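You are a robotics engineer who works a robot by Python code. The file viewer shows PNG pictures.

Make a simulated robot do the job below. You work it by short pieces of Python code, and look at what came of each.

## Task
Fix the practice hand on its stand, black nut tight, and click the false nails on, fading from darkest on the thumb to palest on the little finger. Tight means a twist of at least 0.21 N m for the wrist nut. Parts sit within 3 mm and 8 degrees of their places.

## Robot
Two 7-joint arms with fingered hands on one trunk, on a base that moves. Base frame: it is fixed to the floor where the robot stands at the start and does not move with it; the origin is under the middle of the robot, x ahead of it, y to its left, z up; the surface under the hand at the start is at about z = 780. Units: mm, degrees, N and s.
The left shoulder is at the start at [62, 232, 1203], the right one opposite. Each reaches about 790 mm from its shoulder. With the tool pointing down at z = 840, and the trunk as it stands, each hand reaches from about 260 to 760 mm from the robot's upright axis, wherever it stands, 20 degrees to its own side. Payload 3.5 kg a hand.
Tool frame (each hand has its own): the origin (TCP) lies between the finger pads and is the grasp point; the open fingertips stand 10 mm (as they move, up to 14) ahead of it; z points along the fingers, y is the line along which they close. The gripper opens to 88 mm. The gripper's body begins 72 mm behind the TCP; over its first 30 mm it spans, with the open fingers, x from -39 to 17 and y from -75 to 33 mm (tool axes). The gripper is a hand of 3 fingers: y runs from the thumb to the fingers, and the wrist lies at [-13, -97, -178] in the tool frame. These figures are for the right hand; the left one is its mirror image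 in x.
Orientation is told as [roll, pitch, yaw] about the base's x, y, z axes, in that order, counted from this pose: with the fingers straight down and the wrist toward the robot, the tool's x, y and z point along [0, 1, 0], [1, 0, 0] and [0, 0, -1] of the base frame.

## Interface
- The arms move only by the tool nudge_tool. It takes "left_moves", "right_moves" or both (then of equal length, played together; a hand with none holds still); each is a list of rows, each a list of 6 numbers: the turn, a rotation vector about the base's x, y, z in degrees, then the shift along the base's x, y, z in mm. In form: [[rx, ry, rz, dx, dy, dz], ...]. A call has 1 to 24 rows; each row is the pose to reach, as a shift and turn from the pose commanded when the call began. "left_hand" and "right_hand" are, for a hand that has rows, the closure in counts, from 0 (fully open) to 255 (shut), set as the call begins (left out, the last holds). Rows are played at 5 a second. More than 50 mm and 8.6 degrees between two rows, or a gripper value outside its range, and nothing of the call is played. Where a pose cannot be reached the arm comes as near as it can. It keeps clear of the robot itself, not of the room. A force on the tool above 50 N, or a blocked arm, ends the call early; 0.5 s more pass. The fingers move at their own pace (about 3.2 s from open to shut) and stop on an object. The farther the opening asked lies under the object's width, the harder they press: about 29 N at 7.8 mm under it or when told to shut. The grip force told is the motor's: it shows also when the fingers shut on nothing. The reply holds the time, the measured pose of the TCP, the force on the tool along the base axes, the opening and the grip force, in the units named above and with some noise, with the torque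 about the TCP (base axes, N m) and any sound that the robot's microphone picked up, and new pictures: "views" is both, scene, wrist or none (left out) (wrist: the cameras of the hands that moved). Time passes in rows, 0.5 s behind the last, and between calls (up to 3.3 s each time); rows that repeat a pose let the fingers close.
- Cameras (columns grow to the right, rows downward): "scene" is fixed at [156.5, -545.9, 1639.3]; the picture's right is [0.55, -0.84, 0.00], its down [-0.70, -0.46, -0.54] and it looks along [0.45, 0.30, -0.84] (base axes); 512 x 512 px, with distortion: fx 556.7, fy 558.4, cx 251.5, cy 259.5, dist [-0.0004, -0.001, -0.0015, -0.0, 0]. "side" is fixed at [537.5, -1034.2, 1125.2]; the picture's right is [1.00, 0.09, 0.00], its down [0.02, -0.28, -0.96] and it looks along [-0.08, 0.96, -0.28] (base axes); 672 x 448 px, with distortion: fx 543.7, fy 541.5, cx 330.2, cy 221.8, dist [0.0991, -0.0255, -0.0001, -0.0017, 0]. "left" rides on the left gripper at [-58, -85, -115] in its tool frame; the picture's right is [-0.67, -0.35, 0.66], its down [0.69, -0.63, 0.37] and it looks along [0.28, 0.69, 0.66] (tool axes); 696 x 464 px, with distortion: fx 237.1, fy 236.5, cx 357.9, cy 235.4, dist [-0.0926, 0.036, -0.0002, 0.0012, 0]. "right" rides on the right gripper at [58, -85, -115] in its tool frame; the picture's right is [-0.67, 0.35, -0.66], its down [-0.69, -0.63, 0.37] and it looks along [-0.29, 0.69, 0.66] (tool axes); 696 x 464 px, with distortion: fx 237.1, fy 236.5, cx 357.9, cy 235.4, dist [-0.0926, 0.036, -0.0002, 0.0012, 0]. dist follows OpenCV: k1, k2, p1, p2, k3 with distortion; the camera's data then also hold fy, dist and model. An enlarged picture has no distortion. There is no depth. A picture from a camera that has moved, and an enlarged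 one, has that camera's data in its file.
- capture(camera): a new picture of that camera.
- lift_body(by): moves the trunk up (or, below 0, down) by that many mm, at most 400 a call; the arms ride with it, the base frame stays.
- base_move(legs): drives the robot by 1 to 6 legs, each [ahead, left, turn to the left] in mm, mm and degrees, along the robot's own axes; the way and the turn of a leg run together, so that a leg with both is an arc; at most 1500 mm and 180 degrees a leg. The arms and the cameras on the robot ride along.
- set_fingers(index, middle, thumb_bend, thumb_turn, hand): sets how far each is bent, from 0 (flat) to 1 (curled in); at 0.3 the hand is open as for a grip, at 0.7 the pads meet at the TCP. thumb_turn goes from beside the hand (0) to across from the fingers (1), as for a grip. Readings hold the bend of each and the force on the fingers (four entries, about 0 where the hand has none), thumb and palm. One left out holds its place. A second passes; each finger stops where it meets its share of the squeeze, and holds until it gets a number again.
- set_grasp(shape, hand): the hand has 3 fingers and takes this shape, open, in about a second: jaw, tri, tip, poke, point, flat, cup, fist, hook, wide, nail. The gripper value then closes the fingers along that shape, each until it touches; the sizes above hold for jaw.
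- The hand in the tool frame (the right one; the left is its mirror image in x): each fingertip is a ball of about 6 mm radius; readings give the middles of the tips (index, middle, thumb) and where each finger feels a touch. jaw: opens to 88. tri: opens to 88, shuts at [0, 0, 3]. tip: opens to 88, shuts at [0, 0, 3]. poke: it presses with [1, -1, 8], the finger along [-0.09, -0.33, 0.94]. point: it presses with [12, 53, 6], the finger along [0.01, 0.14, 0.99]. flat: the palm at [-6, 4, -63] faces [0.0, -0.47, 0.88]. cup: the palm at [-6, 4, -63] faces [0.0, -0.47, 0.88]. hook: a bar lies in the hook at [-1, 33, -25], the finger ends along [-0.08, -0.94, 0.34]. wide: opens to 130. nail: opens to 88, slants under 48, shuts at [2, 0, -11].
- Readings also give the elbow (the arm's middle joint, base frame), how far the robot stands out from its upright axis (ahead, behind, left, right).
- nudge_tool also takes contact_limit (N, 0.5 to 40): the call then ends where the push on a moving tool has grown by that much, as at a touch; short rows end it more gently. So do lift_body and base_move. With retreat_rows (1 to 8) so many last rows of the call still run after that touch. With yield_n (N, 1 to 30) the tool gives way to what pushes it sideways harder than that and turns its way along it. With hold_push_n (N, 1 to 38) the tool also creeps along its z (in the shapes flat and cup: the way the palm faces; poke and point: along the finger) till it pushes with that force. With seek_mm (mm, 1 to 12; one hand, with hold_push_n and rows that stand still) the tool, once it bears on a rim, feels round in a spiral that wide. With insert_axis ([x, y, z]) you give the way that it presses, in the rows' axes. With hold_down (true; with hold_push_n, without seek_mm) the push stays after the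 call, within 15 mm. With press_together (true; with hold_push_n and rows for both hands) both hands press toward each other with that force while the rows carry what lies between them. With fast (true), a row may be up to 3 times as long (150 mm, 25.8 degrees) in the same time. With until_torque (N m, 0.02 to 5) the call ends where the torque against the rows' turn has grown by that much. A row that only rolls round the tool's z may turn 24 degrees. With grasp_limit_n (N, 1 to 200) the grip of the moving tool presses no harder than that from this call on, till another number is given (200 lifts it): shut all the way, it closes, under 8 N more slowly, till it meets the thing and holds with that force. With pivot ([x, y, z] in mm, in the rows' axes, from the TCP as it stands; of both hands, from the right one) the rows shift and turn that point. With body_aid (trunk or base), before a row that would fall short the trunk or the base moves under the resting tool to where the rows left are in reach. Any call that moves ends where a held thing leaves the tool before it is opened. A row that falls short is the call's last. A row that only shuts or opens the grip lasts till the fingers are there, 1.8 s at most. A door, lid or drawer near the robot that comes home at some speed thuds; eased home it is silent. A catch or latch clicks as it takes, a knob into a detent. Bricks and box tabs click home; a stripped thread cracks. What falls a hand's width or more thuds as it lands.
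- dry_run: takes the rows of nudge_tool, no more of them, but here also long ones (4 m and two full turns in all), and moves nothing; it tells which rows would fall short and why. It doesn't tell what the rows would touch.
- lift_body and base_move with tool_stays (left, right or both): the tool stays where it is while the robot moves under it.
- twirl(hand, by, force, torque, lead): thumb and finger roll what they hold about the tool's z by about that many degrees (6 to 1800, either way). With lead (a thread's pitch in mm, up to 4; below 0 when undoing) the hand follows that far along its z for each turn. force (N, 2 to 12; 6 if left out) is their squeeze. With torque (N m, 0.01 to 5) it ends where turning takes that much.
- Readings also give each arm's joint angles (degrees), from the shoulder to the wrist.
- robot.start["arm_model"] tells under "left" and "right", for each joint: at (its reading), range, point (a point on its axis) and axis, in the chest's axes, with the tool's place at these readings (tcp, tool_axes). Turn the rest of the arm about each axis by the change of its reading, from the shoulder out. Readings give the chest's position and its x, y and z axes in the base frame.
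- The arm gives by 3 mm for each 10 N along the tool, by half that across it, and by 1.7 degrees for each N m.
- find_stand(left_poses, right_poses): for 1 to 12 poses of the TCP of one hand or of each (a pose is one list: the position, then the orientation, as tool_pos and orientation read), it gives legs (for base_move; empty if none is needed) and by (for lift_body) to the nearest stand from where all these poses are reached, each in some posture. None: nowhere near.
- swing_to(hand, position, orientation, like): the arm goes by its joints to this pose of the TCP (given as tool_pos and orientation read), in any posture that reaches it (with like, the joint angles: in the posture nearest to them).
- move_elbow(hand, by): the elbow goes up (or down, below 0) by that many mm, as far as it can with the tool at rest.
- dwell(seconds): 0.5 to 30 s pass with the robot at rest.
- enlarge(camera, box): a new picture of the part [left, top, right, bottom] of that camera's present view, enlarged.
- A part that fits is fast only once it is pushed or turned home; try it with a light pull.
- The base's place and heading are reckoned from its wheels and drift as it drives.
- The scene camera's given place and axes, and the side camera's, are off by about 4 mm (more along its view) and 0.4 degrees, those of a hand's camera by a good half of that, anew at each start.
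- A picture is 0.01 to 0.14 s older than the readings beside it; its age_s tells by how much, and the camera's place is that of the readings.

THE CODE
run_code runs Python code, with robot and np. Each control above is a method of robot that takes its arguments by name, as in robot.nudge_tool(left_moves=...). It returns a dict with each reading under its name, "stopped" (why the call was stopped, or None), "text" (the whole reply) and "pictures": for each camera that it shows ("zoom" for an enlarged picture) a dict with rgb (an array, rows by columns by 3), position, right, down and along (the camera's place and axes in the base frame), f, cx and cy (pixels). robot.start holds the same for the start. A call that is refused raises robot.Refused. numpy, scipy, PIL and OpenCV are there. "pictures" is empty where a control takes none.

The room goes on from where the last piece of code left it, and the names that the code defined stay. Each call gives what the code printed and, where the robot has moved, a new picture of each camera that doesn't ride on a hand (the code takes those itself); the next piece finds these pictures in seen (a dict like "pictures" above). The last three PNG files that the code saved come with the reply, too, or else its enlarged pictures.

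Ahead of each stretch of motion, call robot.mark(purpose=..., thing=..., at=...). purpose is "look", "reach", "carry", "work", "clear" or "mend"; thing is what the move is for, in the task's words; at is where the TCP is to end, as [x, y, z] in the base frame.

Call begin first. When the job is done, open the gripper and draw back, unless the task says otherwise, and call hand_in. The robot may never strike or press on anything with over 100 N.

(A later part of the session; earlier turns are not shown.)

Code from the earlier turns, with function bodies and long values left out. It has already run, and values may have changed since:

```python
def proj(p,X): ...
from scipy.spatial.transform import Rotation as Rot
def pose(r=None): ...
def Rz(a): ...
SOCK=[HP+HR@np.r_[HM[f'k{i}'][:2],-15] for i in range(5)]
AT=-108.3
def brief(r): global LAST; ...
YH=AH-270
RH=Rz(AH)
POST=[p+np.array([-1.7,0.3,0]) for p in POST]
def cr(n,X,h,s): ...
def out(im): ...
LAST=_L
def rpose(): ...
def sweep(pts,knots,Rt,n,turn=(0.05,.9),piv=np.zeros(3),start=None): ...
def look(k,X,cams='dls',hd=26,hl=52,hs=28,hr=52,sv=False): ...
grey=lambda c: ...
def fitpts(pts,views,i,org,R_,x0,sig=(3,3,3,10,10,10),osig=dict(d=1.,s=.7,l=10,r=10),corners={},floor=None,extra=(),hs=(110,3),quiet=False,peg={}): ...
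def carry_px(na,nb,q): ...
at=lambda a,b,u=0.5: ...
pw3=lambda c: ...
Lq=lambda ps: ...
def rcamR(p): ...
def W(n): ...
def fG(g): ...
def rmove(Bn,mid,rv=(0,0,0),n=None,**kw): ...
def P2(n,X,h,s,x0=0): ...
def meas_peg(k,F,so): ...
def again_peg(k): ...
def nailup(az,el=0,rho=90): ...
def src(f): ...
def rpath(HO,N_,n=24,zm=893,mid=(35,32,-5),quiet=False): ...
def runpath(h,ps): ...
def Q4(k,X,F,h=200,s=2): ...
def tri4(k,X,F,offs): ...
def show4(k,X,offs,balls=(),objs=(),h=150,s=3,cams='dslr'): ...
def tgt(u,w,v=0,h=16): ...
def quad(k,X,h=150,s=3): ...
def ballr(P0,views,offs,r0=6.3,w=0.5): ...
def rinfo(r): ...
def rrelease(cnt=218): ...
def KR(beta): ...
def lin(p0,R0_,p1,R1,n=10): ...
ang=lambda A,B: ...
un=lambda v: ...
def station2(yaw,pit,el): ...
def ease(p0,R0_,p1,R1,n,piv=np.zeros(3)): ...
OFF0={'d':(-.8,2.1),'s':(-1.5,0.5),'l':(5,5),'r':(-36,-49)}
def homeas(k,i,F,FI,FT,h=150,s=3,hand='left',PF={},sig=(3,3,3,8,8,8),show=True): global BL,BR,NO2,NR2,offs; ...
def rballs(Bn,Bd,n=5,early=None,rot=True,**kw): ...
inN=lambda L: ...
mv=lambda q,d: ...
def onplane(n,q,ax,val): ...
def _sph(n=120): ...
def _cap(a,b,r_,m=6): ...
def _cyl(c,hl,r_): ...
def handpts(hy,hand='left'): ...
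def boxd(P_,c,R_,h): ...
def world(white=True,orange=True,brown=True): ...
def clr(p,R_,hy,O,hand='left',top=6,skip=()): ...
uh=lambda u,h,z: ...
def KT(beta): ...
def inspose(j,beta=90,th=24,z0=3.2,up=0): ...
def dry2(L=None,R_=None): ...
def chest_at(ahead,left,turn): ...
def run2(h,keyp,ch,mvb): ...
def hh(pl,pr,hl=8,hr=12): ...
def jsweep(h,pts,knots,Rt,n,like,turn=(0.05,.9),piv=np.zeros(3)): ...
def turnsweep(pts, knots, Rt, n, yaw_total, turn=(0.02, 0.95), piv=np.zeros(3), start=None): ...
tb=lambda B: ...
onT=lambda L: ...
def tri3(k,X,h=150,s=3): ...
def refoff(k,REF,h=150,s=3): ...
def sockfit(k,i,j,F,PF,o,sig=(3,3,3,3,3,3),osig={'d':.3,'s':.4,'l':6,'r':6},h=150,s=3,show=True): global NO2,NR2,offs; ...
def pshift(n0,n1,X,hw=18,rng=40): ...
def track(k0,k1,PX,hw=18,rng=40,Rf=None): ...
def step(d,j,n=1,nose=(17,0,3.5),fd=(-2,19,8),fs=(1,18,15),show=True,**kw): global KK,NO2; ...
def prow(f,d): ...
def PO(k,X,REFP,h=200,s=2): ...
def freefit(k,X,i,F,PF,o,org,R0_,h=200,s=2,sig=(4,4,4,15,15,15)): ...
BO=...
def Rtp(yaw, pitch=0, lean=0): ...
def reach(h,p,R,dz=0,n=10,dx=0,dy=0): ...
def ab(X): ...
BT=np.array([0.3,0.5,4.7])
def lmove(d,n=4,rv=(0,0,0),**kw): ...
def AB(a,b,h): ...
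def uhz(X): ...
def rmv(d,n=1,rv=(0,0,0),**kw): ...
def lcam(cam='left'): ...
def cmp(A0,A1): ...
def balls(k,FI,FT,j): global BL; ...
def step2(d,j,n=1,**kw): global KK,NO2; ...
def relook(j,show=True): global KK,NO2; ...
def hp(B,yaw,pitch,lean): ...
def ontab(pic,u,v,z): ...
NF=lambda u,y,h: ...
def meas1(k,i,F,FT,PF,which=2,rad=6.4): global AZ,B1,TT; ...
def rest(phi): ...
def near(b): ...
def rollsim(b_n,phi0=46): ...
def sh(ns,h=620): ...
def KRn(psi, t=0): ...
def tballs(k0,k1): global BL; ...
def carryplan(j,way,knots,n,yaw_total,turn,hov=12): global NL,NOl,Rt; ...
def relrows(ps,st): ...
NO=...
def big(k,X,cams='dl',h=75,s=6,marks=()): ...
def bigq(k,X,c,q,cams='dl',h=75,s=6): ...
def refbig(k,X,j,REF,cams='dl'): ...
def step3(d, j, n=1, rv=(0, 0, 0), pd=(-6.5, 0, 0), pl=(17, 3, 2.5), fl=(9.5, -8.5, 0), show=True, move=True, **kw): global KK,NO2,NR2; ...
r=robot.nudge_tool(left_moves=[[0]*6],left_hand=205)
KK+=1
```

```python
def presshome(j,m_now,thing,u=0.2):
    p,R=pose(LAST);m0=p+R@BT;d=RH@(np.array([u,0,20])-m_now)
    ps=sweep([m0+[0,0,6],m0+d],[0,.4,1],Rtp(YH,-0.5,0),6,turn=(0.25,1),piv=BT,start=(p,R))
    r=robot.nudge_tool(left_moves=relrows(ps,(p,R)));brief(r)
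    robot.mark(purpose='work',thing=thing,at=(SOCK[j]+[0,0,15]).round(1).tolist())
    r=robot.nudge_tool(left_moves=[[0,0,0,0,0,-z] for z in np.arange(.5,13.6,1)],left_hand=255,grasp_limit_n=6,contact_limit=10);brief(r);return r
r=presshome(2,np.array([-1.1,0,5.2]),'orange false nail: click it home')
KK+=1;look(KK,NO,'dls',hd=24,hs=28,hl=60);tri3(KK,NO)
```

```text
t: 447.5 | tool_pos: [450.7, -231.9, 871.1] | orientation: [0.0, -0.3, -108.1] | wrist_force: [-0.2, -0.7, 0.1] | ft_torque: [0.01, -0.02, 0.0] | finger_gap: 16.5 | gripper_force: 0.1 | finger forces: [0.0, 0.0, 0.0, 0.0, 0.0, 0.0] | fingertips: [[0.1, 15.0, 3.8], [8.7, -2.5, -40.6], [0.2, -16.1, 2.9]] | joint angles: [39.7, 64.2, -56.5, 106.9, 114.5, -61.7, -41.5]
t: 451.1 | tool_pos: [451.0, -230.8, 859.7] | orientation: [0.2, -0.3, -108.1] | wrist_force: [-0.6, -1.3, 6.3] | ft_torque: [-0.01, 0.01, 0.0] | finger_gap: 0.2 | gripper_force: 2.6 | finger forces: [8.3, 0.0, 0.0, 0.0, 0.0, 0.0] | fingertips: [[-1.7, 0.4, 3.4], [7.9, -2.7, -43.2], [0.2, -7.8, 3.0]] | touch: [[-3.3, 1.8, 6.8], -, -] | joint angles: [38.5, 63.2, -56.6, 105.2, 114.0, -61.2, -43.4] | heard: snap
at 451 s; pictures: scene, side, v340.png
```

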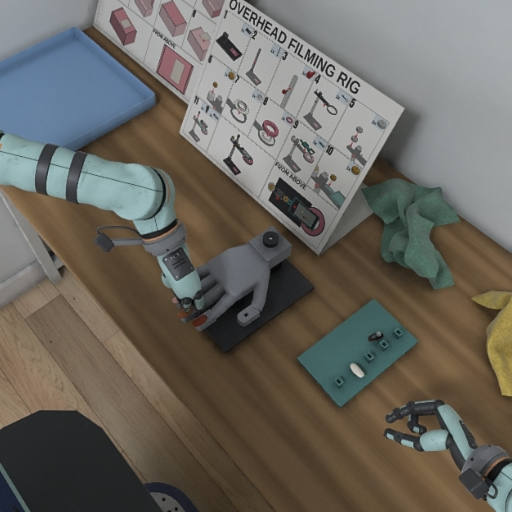

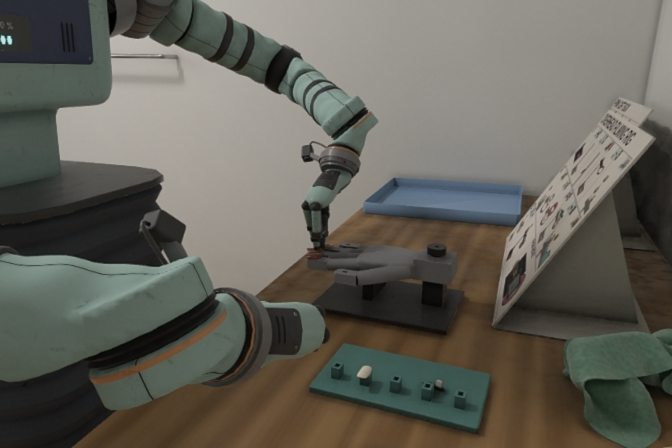

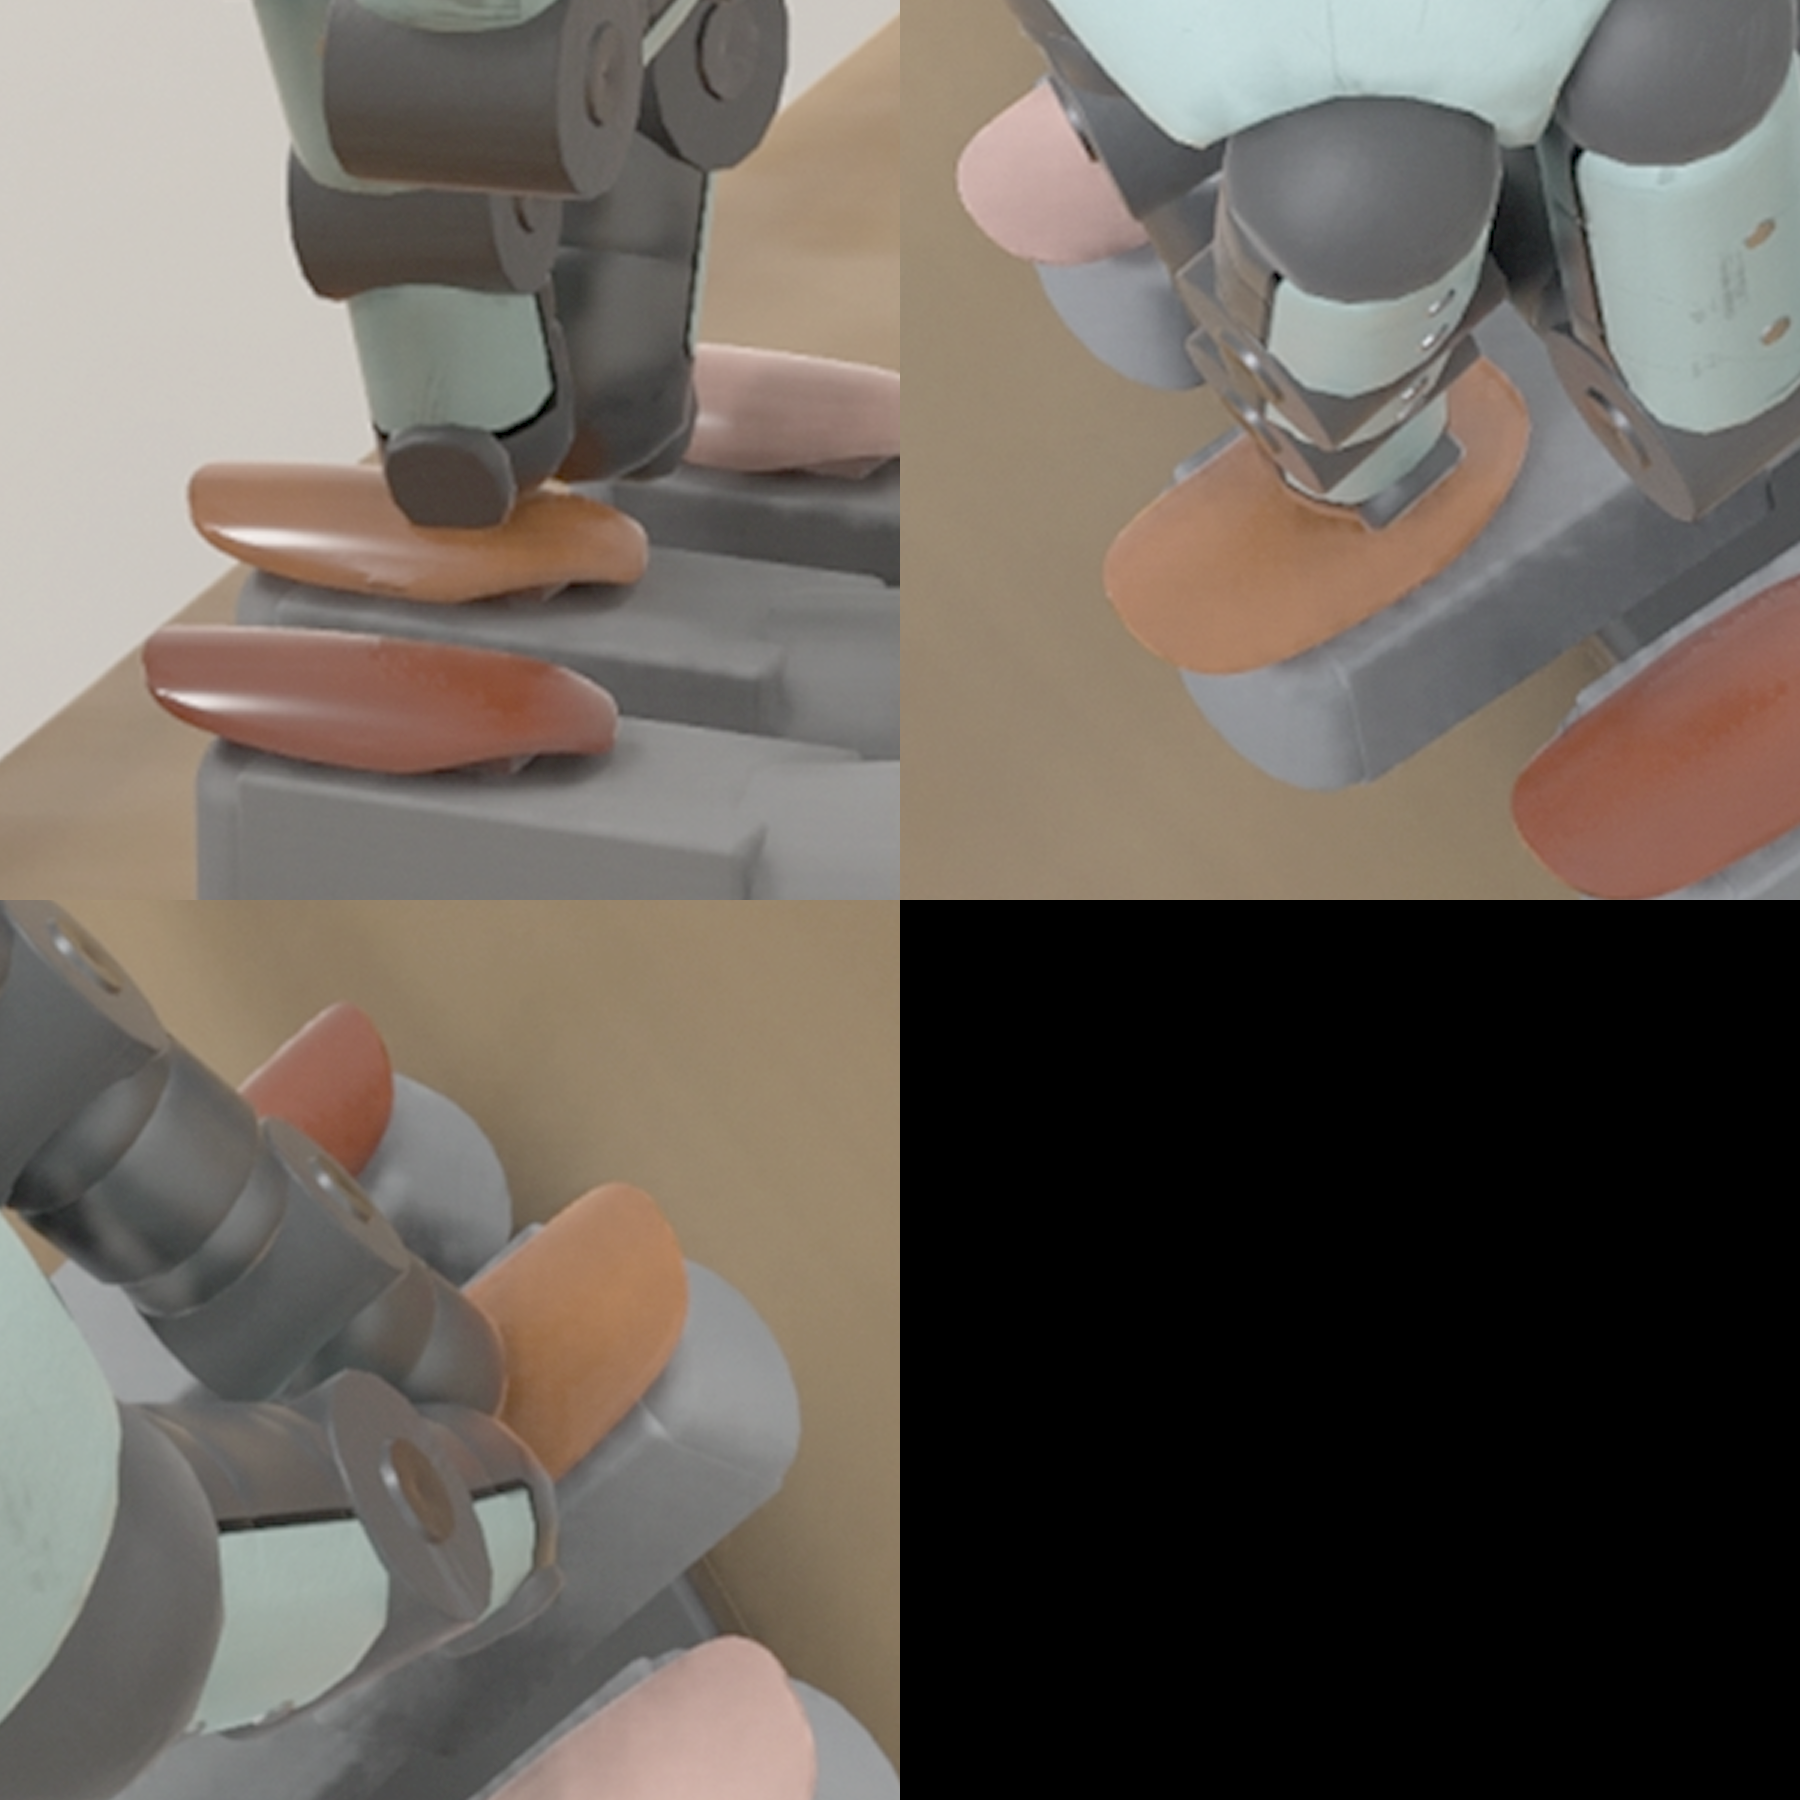

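```python
O=world(True,False,True);O['sign']=(np.array([752,-139.5,900.])+Rz(-15.3)@[40,0,0],Rz(-15.3),[40,215,130])
for j,nm in((1,'red'),(2,'orange'),(3,'pink')): O[nm]=(SOCK[j]+RH@[4.8,0,2.5],RH,[13.6,6.8,2.5])
print(AT,LAST['chest position'])
for nm,B,yaw,pt,ln in(('white',POST[1]+[0,0,2.2],AT+90,0,0),('s4',SOCK[4]+[0,0,6],YH,0,0),('roll',BO+[0,0,12],-33,-10,0),('roll2',BO+[8,12,12],-33,-10,0),('tip',[604,-472,798],-123,0,-30),('pick',[616,-485,794],-107,0,0),('pick46',[616,-485,794],-107,0,-46),('s0',SOCK[0]+[0,0,6],YH,0,28),('s0b',SOCK[0]+[0,0,6],YH,0,-18)):
    p,R=hp(B,yaw,pt,ln)
    for dz in(0,-72,-130): print(nm,dz,[r.split(' el')[0] for r in reach('left',p,R,dz,3)],hh([(p,R)],[rpose()]))
X=POST[1]+[0,0,2];look(190,X,'ds',hd=34,hs=28);out(np.hstack([cr('d190_n',X,150,3),cr('s190_n',X,150,3)]))
X=BO;look(191,X,'ds',hd=34,hs=28);out(np.hstack([cr('d191_n',X,150,3),cr('s191_n',X,150,3)]))
```

```text
-107.83954611163695 [28.5, -318.0, 1229.0]
white 0 ['q[47, 3, -51, 65, 27, -80, 82] mg26'] [46]
white -72 ['q[49, 5, -47, 77, 35, -95, 85] mg28'] [46]
white -130 ['q[54, 7, -45, 83, 45, -106, 90] mg30', 'q[92, 22, -97, 84, -150, 75, -105] mg14'] [46]
s4 0 ['q[38, 63, -53, 94, 124, -68, -54] mg40', 'q[45, 66, -65, 94, -85, 61, 89] mg50'] [344]
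s4 -72 ['q[43, 70, -52, 102, 129, -72, -46] mg35', 'q[41, 69, -48, 102, -93, 74, 94] mg42'] [344]
s4 -130 ['q[48, 75, -50, 106, 135, -76, -41] mg29', 'q[42, 71, -41, 105, -94, 82, 96] mg39'] [344]
roll 0 ['q[50, 3, -44, 50, 20, -47, 51] mg26', 'q[44, -6, -20, 50, 163, 48, -171] mg1'] [64]
roll -72 ['q[51, 8, -43, 65, 29, -63, 55] mg31'] [64]
roll -130 ['q[55, 12, -43, 73, 37, -74, 59] mg35'] [64]
roll2 0 ['q[49, 5, -42, 51, 21, -47, 49] mg28', 'q[70, 14, -93, 51, -163, 37, -111] mg1'] [77]
roll2 -72 ['q[51, 10, -42, 66, 30, -63, 53] mg33'] [77]
roll2 -130 ['q[55, 14, -42, 74, 38, -73, 58] mg37'] [77]
tip 0 ['q[58, 12, -52, 35, 112, -53, -100] mg33', 'q[54, 7, -33, 35, -117, 60, 50] mg30'] [130]
tip -72 ['q[60, 22, -55, 55, 107, -55, -80] mg45', 'q[56, 18, -44, 55, -114, 62, 69] mg41'] [130]
tip -130 ['q[64, 27, -55, 64, 107, -58, -69] mg50', 'q[50, 3, -8, 64, -158, 92, 57] mg6', 'q[77, 32, -83, 65, -70, 40, 78] mg55'] [130]
pick 0 [] [135]
pick -72 [] [135]
pick -130 [] [135]
pick46 0 ['q[51, 16, -61, 52, 71, -17, -71] mg39', 'q[48, 14, -53, 52, -121, 22, 93] mg37'] [117]
pick46 -72 ['q[51, 21, -54, 69, 58, -33, -51] mg44', 'q[75, 28, -97, 69, -163, 11, -171] mg1', 'q[40, 8, -27, 68, -151, 49, 85] mg13'] [117]
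pick46 -130 ['q[54, 25, -52, 78, 59, -42, -42] mg48'] [117]
s0 0 ['q[57, 32, -60, 55, 142, -99, -32] mg22', 'q[54, 30, -51, 54, -109, 104, 86] mg52'] [220]
s0 -72 ['q[62, 40, -61, 67, 147, -100, -23] mg17', 'q[94, 38, -126, 67, -163, -75, -62] mg1', 'q[87, 42, -111, 67, -42, 77, 84] mg36'] [220]
s0 -130 ['q[66, 44, -60, 73, 152, -102, -16] mg12', 'q[109, 36, -143, 72, -144, -78, -68] mg4'] [220]
s0b 0 ['q[40, 51, -55, 102, 89, -52, -40] mg42', 'q[88, 52, -123, 102, -150, -1, -156] mg14'] [224]
s0b -72 ['q[46, 57, -53, 110, 94, -58, -31] mg34', 'q[40, 53, -45, 110, -122, 65, 114] mg34'] [224]
s0b -130 ['q[52, 61, -52, 115, 100, -62, -26] mg29', 'q[30, -5, 11, 113, 141, 163, 29] mg1'] [224]
at 454 s; pictures: v341.png, v342.png
```

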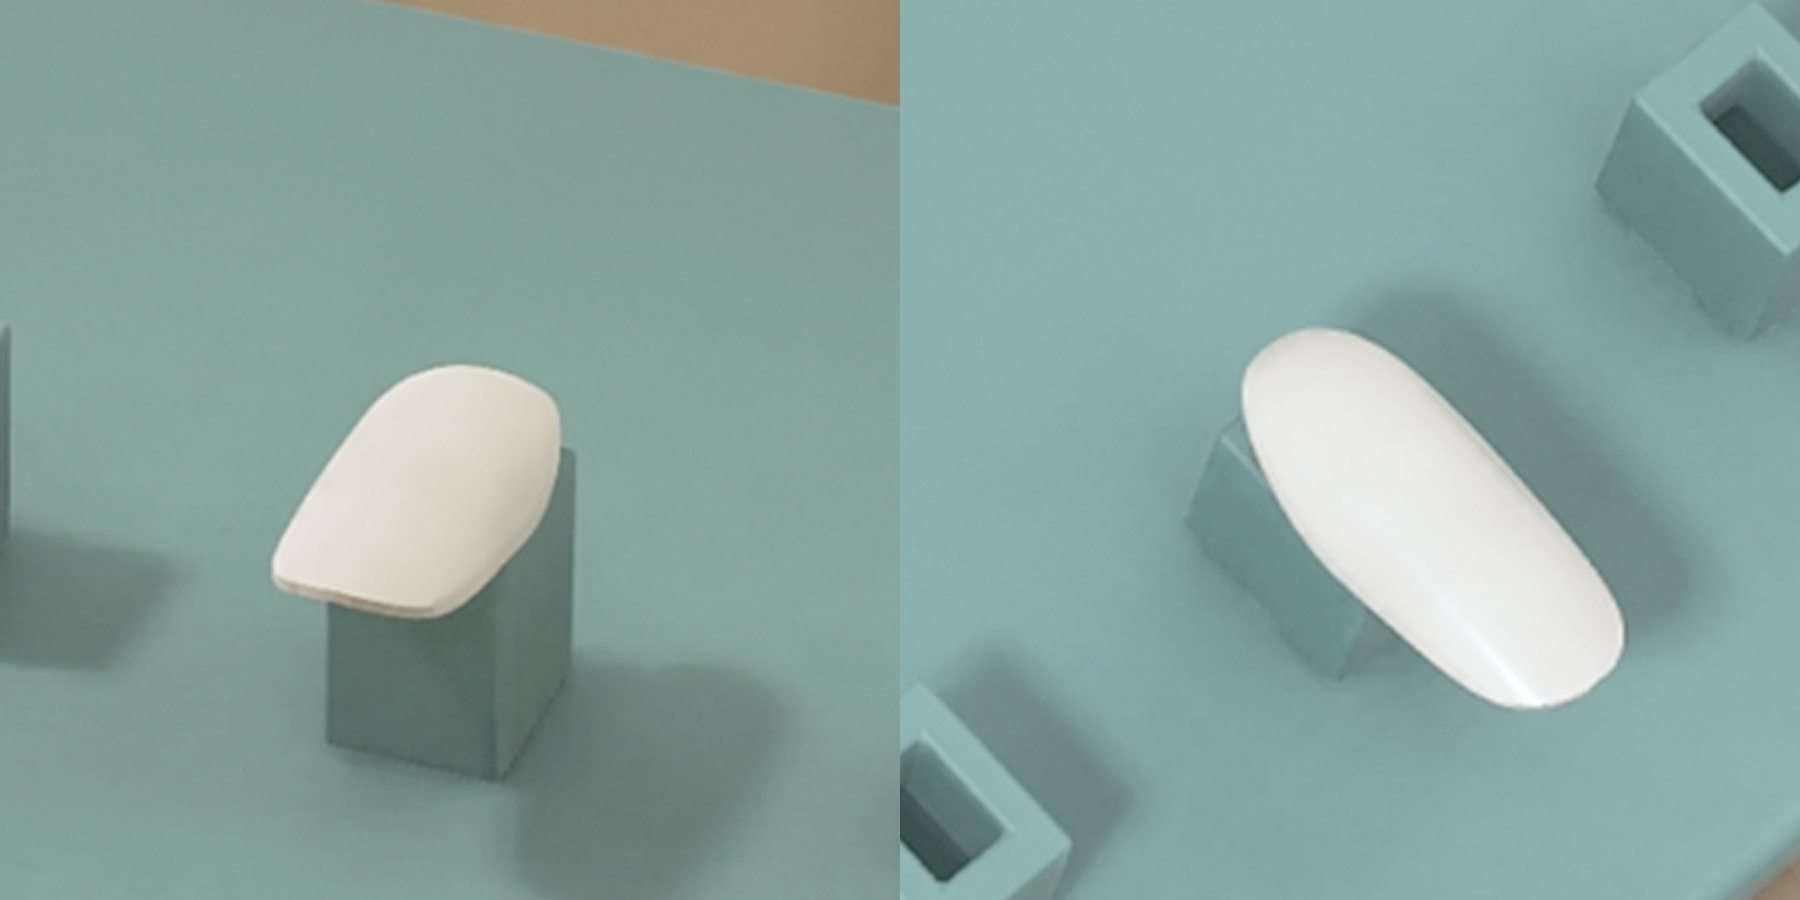

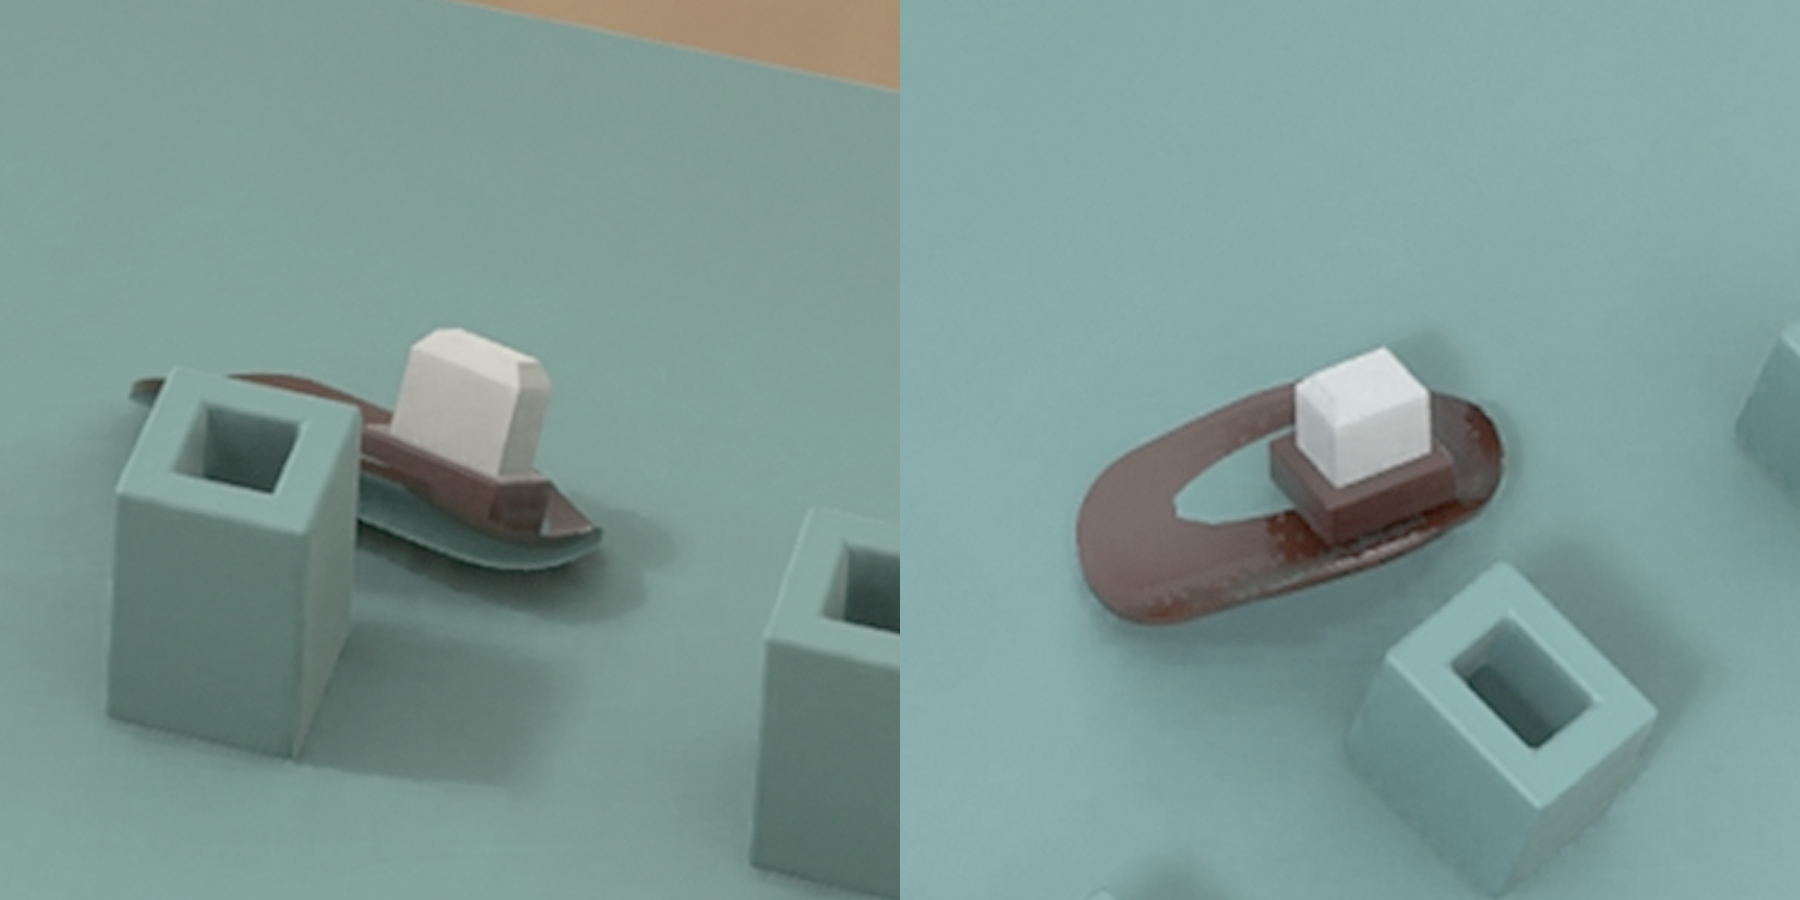

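```python
X=POST[1]+[0,0,2];NO=X
F={'d':[(465,364),(520,378),(553,400),(561,440),(552,495),(520,550),(470,597),(430,618),(370,612),(300,597),(272,572),(290,530),(330,465),(375,402),(415,374)],
's':[(1320,326),(1370,342),(1430,390),(1510,472),(1580,555),(1622,620),(1615,668),(1575,700),(1520,709),(1470,688),(1400,635),(1320,558),(1265,465),(1241,390),(1262,348)]}
NO2,NR2=freefit(190,X,1,F,{}, {'d':(1.1,1.2),'s':(3.3,-0.3)},POST[1].copy(),Rz(AT),150,3,sig=(1,1,.6,4,4,4))
print((NO2-POST[1])@Rz(AT))
so=np.array([[6.35,5,-13.4],[6.35,-5,-13.4],[-6.35,5,0],[-6.35,-5,0]])@Rz(AT).T+POST[1]
for c,o in(('d',(0,0)),('s',(900,0))):
    n=f'{c}190_n';print(c,((proj(W(n),so)-proj(W(n),X)[0].round()+150)*3+o).round())
```

```text
nail [ 0.78  0.03  0.74 -1.09  0.42 -0.22] peg tip [ 0.73 -0.09 -5.26] cost 9.1 {'d190_n': [0.9, 1.2], 's190_n': [3.4, -0.5]}
[ 531.04 -495.17  799.35] [  -1.09    0.42 -108.06]
[0.78 0.03 0.74]
d [[493. 770.]
 [323. 731.]
 [571. 443.]
 [402. 406.]]
s [[1445.  580.]
 [1323.  681.]
 [1329.  334.]
 [1206.  434.]]
at 454 s; pictures: v343.png
```

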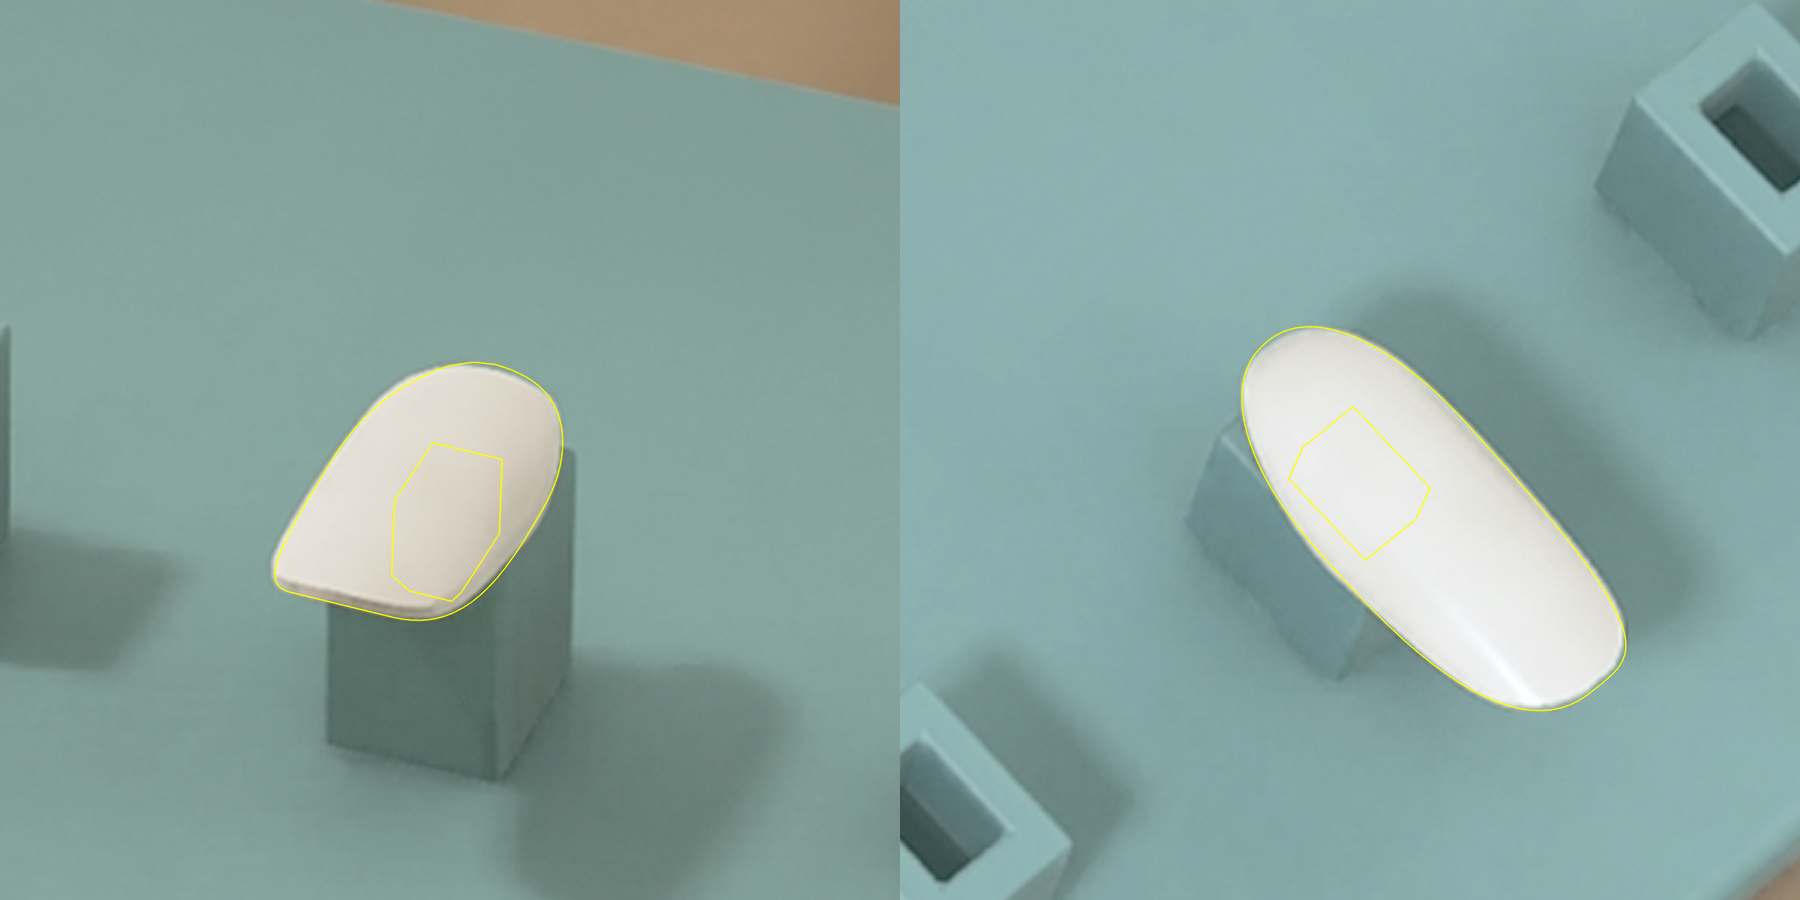

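```python
Rpk=Rtp(-18.0,-1.0,0);Bg=NO2+NR2@[0.5,-0.3,2.1]
p,R=pose(LAST);m0=p+R@BT
ps=turnsweep([m0+[0,-2,18],m0+[15,-60,38],Bg+[-12,50,50],Bg+[0,0,10]],[0,.1,.33,.75,1],Rpk,16,90,turn=(0.08,.92),piv=BT,start=(p,R))
cl=[clr(a,b,16.5,O,top=1)[0] for a,b in ps];print(cl);print(hh(ps,[rpose()]*len(ps)),runpath('left',ps),max(ang(a[1],b[1]) for a,b in zip([(p,R)]+ps,ps)))
t=dry2(ps);print(t)
if 'every row' in t and min(c[0] for c in cl[1:])>3:
    robot.mark(purpose='reach',thing='white false nail',at=(Bg-Rpk@BT).round(1).tolist())
    r=robot.nudge_tool(left_moves=relrows(ps,(p-[0,0,2],R)),left_hand=197);brief(r)
    NO=Bg+NR2@[2,0,3];look(192,NO,'dls',hd=34,hs=28,hl=60);tri3(192,NO)
```

```text
[(7.3, 'tnail', 'pink'), (15.8, 'tnail', 'pink'), (23.6, 'tnail', 'orange'), (29.9, 'tnail', 'orange'), (34.7, 'tnail', 'red'), (37.3, 'tnail', 'red'), (35.8, 'tnail', 'phand'), (35.3, 'tnail', 'f0'), (49.4, 'tnail', 'f0'), (70.6, 'tnail', 'f0'), (57.4, 'inail', 'white'), (42.4, 'inail', 'white'), (29.9, 'inail', 'white'), (19.7, 'inail', 'white'), (11.5, 'i0', 'white'), (6.4, 'i0', 'white')]
[299, 298, 292, 278, 258, 238, 216, 188, 162, 141, 124, 110, 101, 79, 63, 52] err 0 minmg 28 endmg 28 zw 992 q [ 49.   5. -55.  68.  30. -81.  87.] elb [ 344. -183. 1023.] wr [ 439. -453.  992.] 7.693794126738673
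every row is in reach
t: 457.8 | tool_pos: [530.5, -498.4, 813.1] | orientation: [0.1, -1.4, -17.9] | wrist_force: [0.5, -0.1, -0.5] | ft_torque: [-0.01, 0.03, -0.02] | finger_gap: 22.6 | gripper_force: 0.0 | finger forces: [0.1, 0.1, 0.0, 0.1, 0.0, 0.1] | fingertips: [[-0.2, 17.8, 4.3], [7.3, -2.9, -39.4], [-0.4, -17.2, 1.9]] | joint angles: [50.0, 7.2, -58.0, 69.5, 31.5, -81.8, 89.6]
at 458 s; pictures: scene, side, v344.png
```

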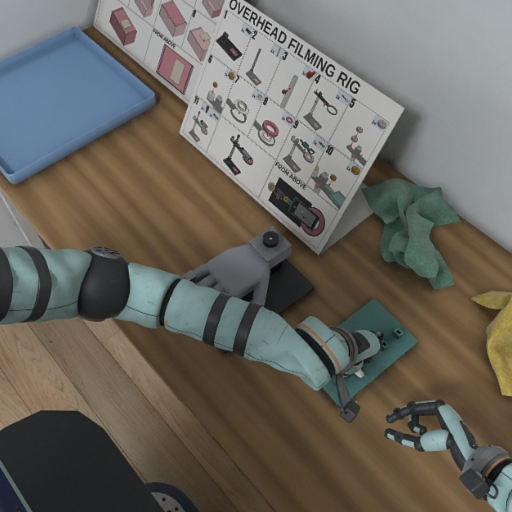

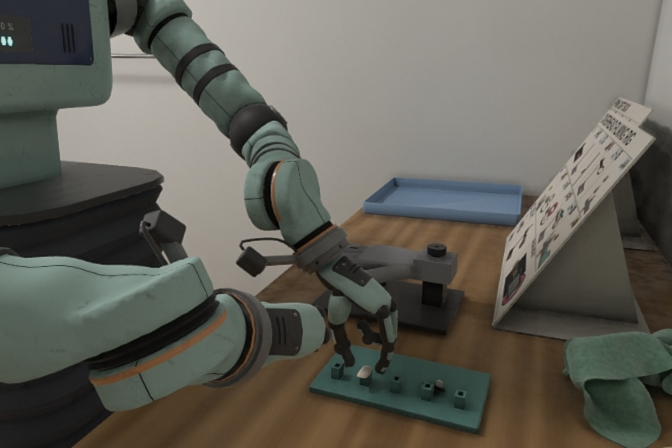

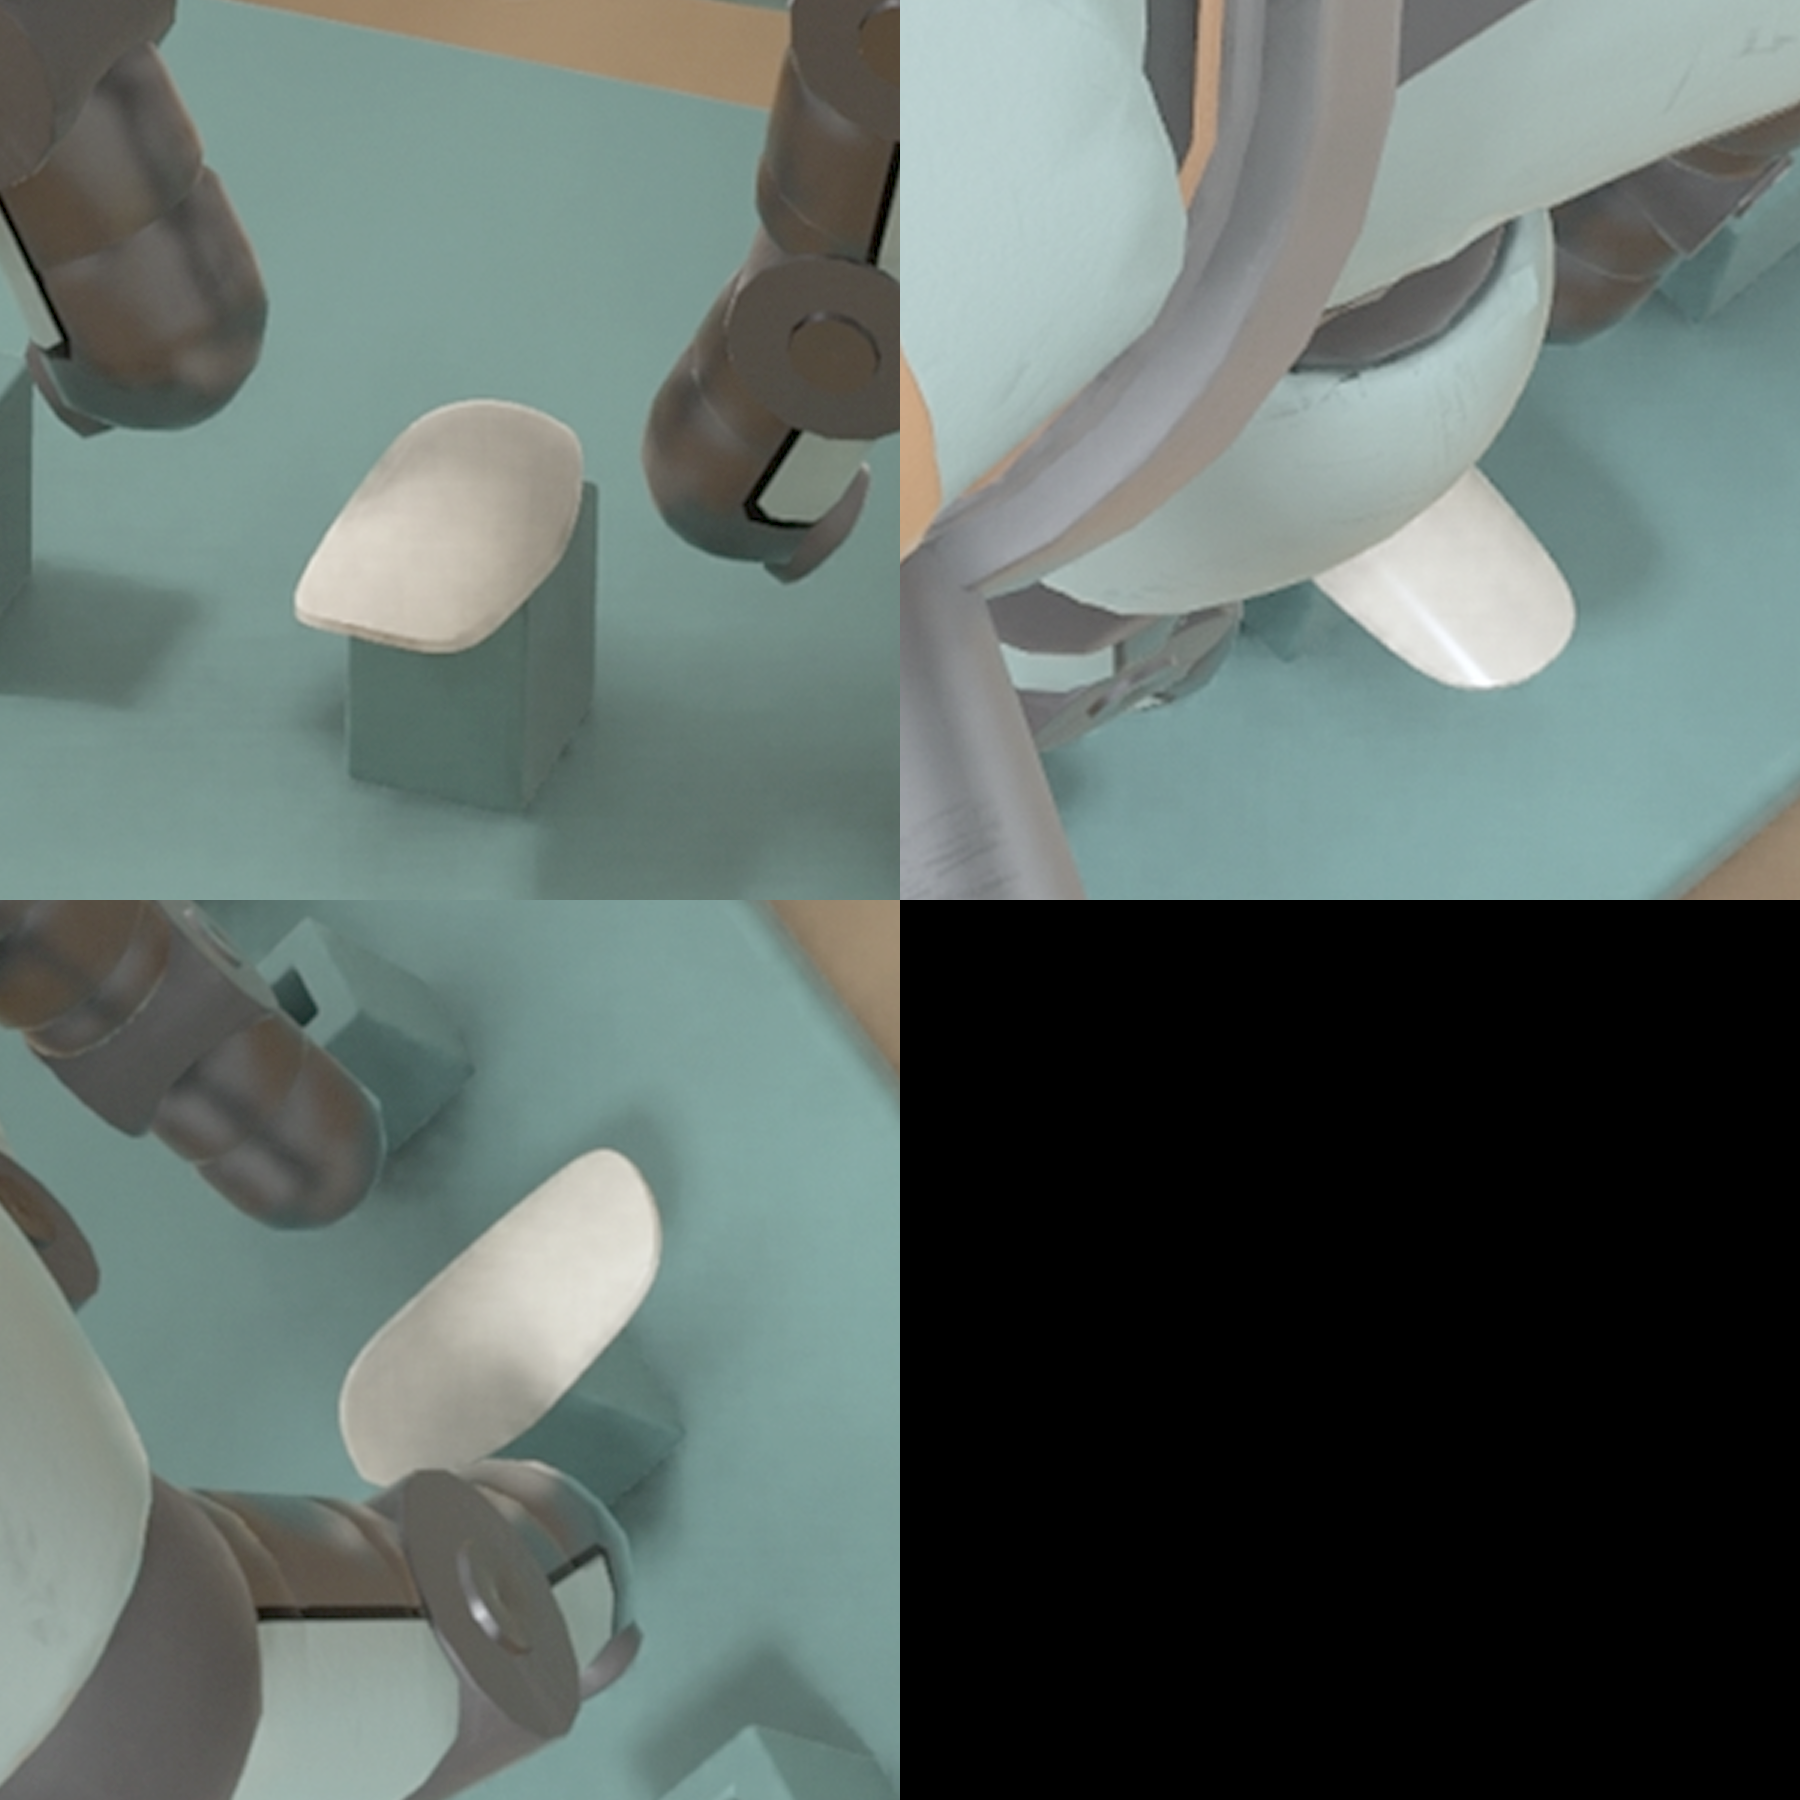

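```python
OFF_S=dict(OFF0);OFF0={**OFF0,'d':(1.0,1.2),'s':(3.4,-0.4)};print(OFF_S)
F={'d':[(487,399),(542,413),(575,435),(583,475),(574,530),(542,585),(492,632),(452,653),(392,647),(322,632),(294,607),(312,565),(352,500),(397,437),(437,409)],
's':[(1485,475),(1533,535),(1575,600),(1568,648),(1528,680),(1473,689),(1423,668),(1353,615)],
'l':[(605,1148),(635,1165),(657,1210),(660,1260),(640,1310),(580,1378),(510,1440),(365,1478),(339,1420),(350,1372),(410,1312),(490,1238),(565,1168)]}
FT={'d':[(268,300),(266,345),(247,390),(210,422),(170,431),(125,427)],'l':[(505,1458),(555,1468),(596,1499),(626,1544),(636,1594)]}
FI={'d':[(650,412),(641,455),(648,497),(675,535),(715,557),(760,563)],'l':[(380,1100),(388,1145),(379,1188),(352,1216),(312,1231),(272,1227)],'s':[(1555,345),(1585,342),(1615,325)]}
homeas(192,1,F,FI,FT,sig=(.4,.4,.4,1,1,1));print(NO2,Rot.from_matrix(NR2).as_euler('xyz',degrees=True))
```

```text
{'d': (-0.6, 1.2), 's': (0, 1.5), 'l': (0, 15), 'r': (-11, -36)}
nail [ 0.09  0.05  0.04  0.5  -0.09  0.17] peg tip [ 0.1   0.11 -5.96] cost 13.0 {'d192_n': [0.4, 1.5], 's192_n': [3.5, -1.1], 'l192_n': [-3.1, -4.1]}
(np.float64(5.7), np.float64(0.25)) (np.float64(6.5), np.float64(0.4)) 
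balls in nail [[  1.29  16.16   8.34]
 [  1.44 -18.5    8.98]] 
read [[  2.36  16.58   9.28]
 [  2.44 -18.48  10.48]]
balls in tool [[  1.28  17.34   7.73]
 [  1.   -17.28   5.89]]
nail in left tool [ 2.55  0.9  15.5 ] [-1.97  0.24  0.18]
nail in right tool [-32.5  112.04  89.85] [ 86.99  38.42 -20.11]
[ 531.06 -495.27  799.39] [  -0.59    0.33 -107.89]
at 458 s; pictures: v345.png
```

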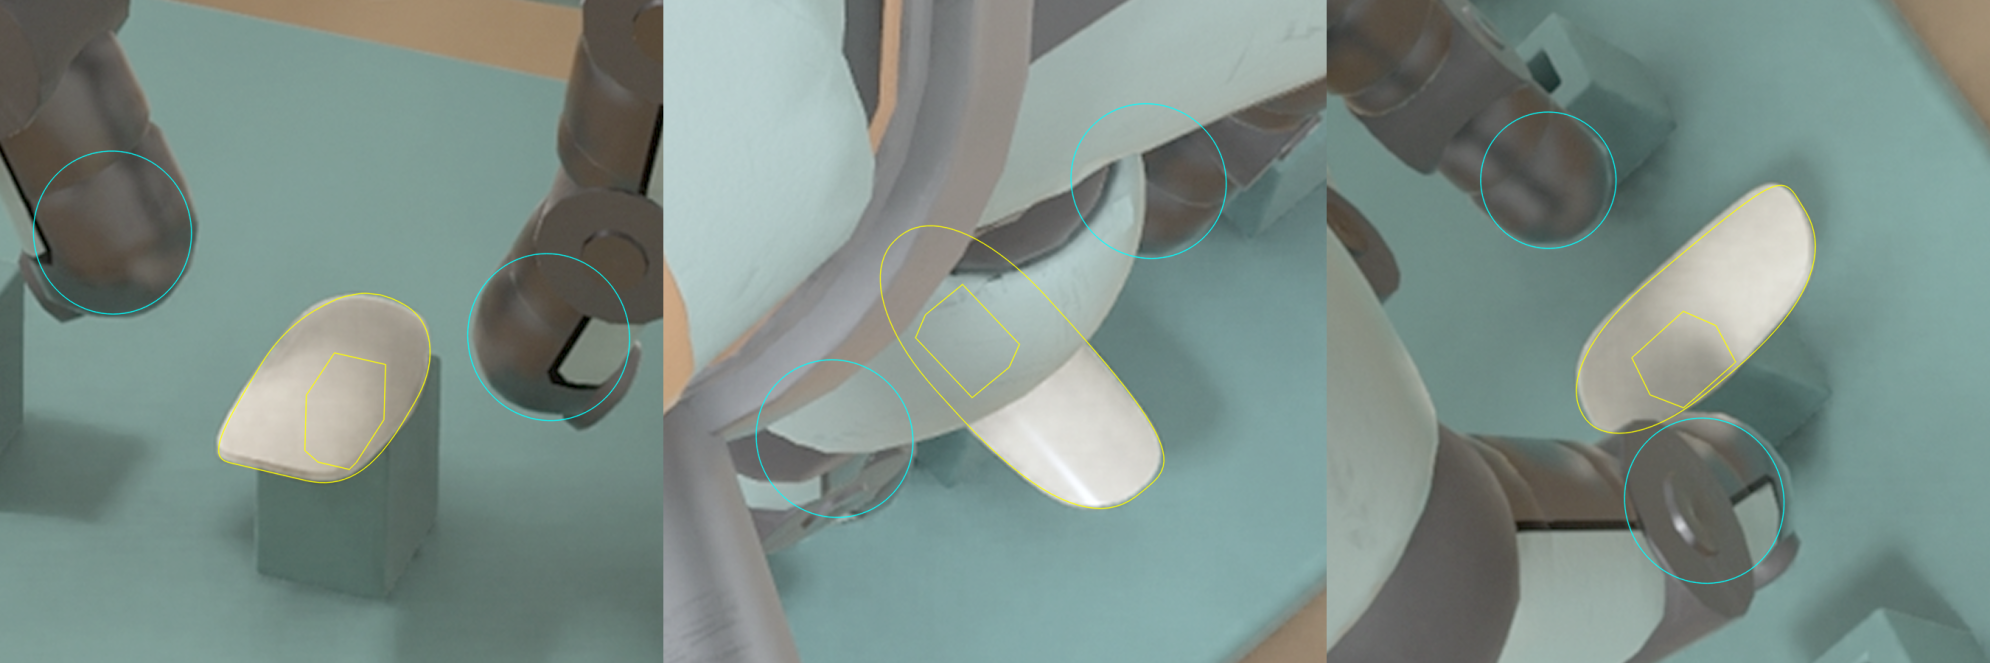

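```python
r=lmove(NR2@np.array([-0.8,0.45,-6.2]),3,left_hand=213)
look(193,NO,'dls',hd=34,hs=28,hl=60);tri3(193,NO)
```

```text
t: 458.9 | tool_pos: [530.5, -496.7, 809.0] | orientation: [0.1, -1.4, -17.9] | wrist_force: [0.2, 0.0, 0.1] | ft_torque: [-0.02, 0.01, -0.01] | finger_gap: 18.1 | gripper_force: 3.1 | finger forces: [0.0, 0.0, 0.1, 0.0, 0.1, 0.0] | fingertips: [[-0.4, 14.3, 3.0], [7.1, -3.3, -40.6], [-1.5, -12.5, 2.4]] | joint angles: [49.8, 7.3, -58.3, 68.7, 31.0, -80.7, 89.3]
at 459 s; pictures: scene, side, v346.png
```

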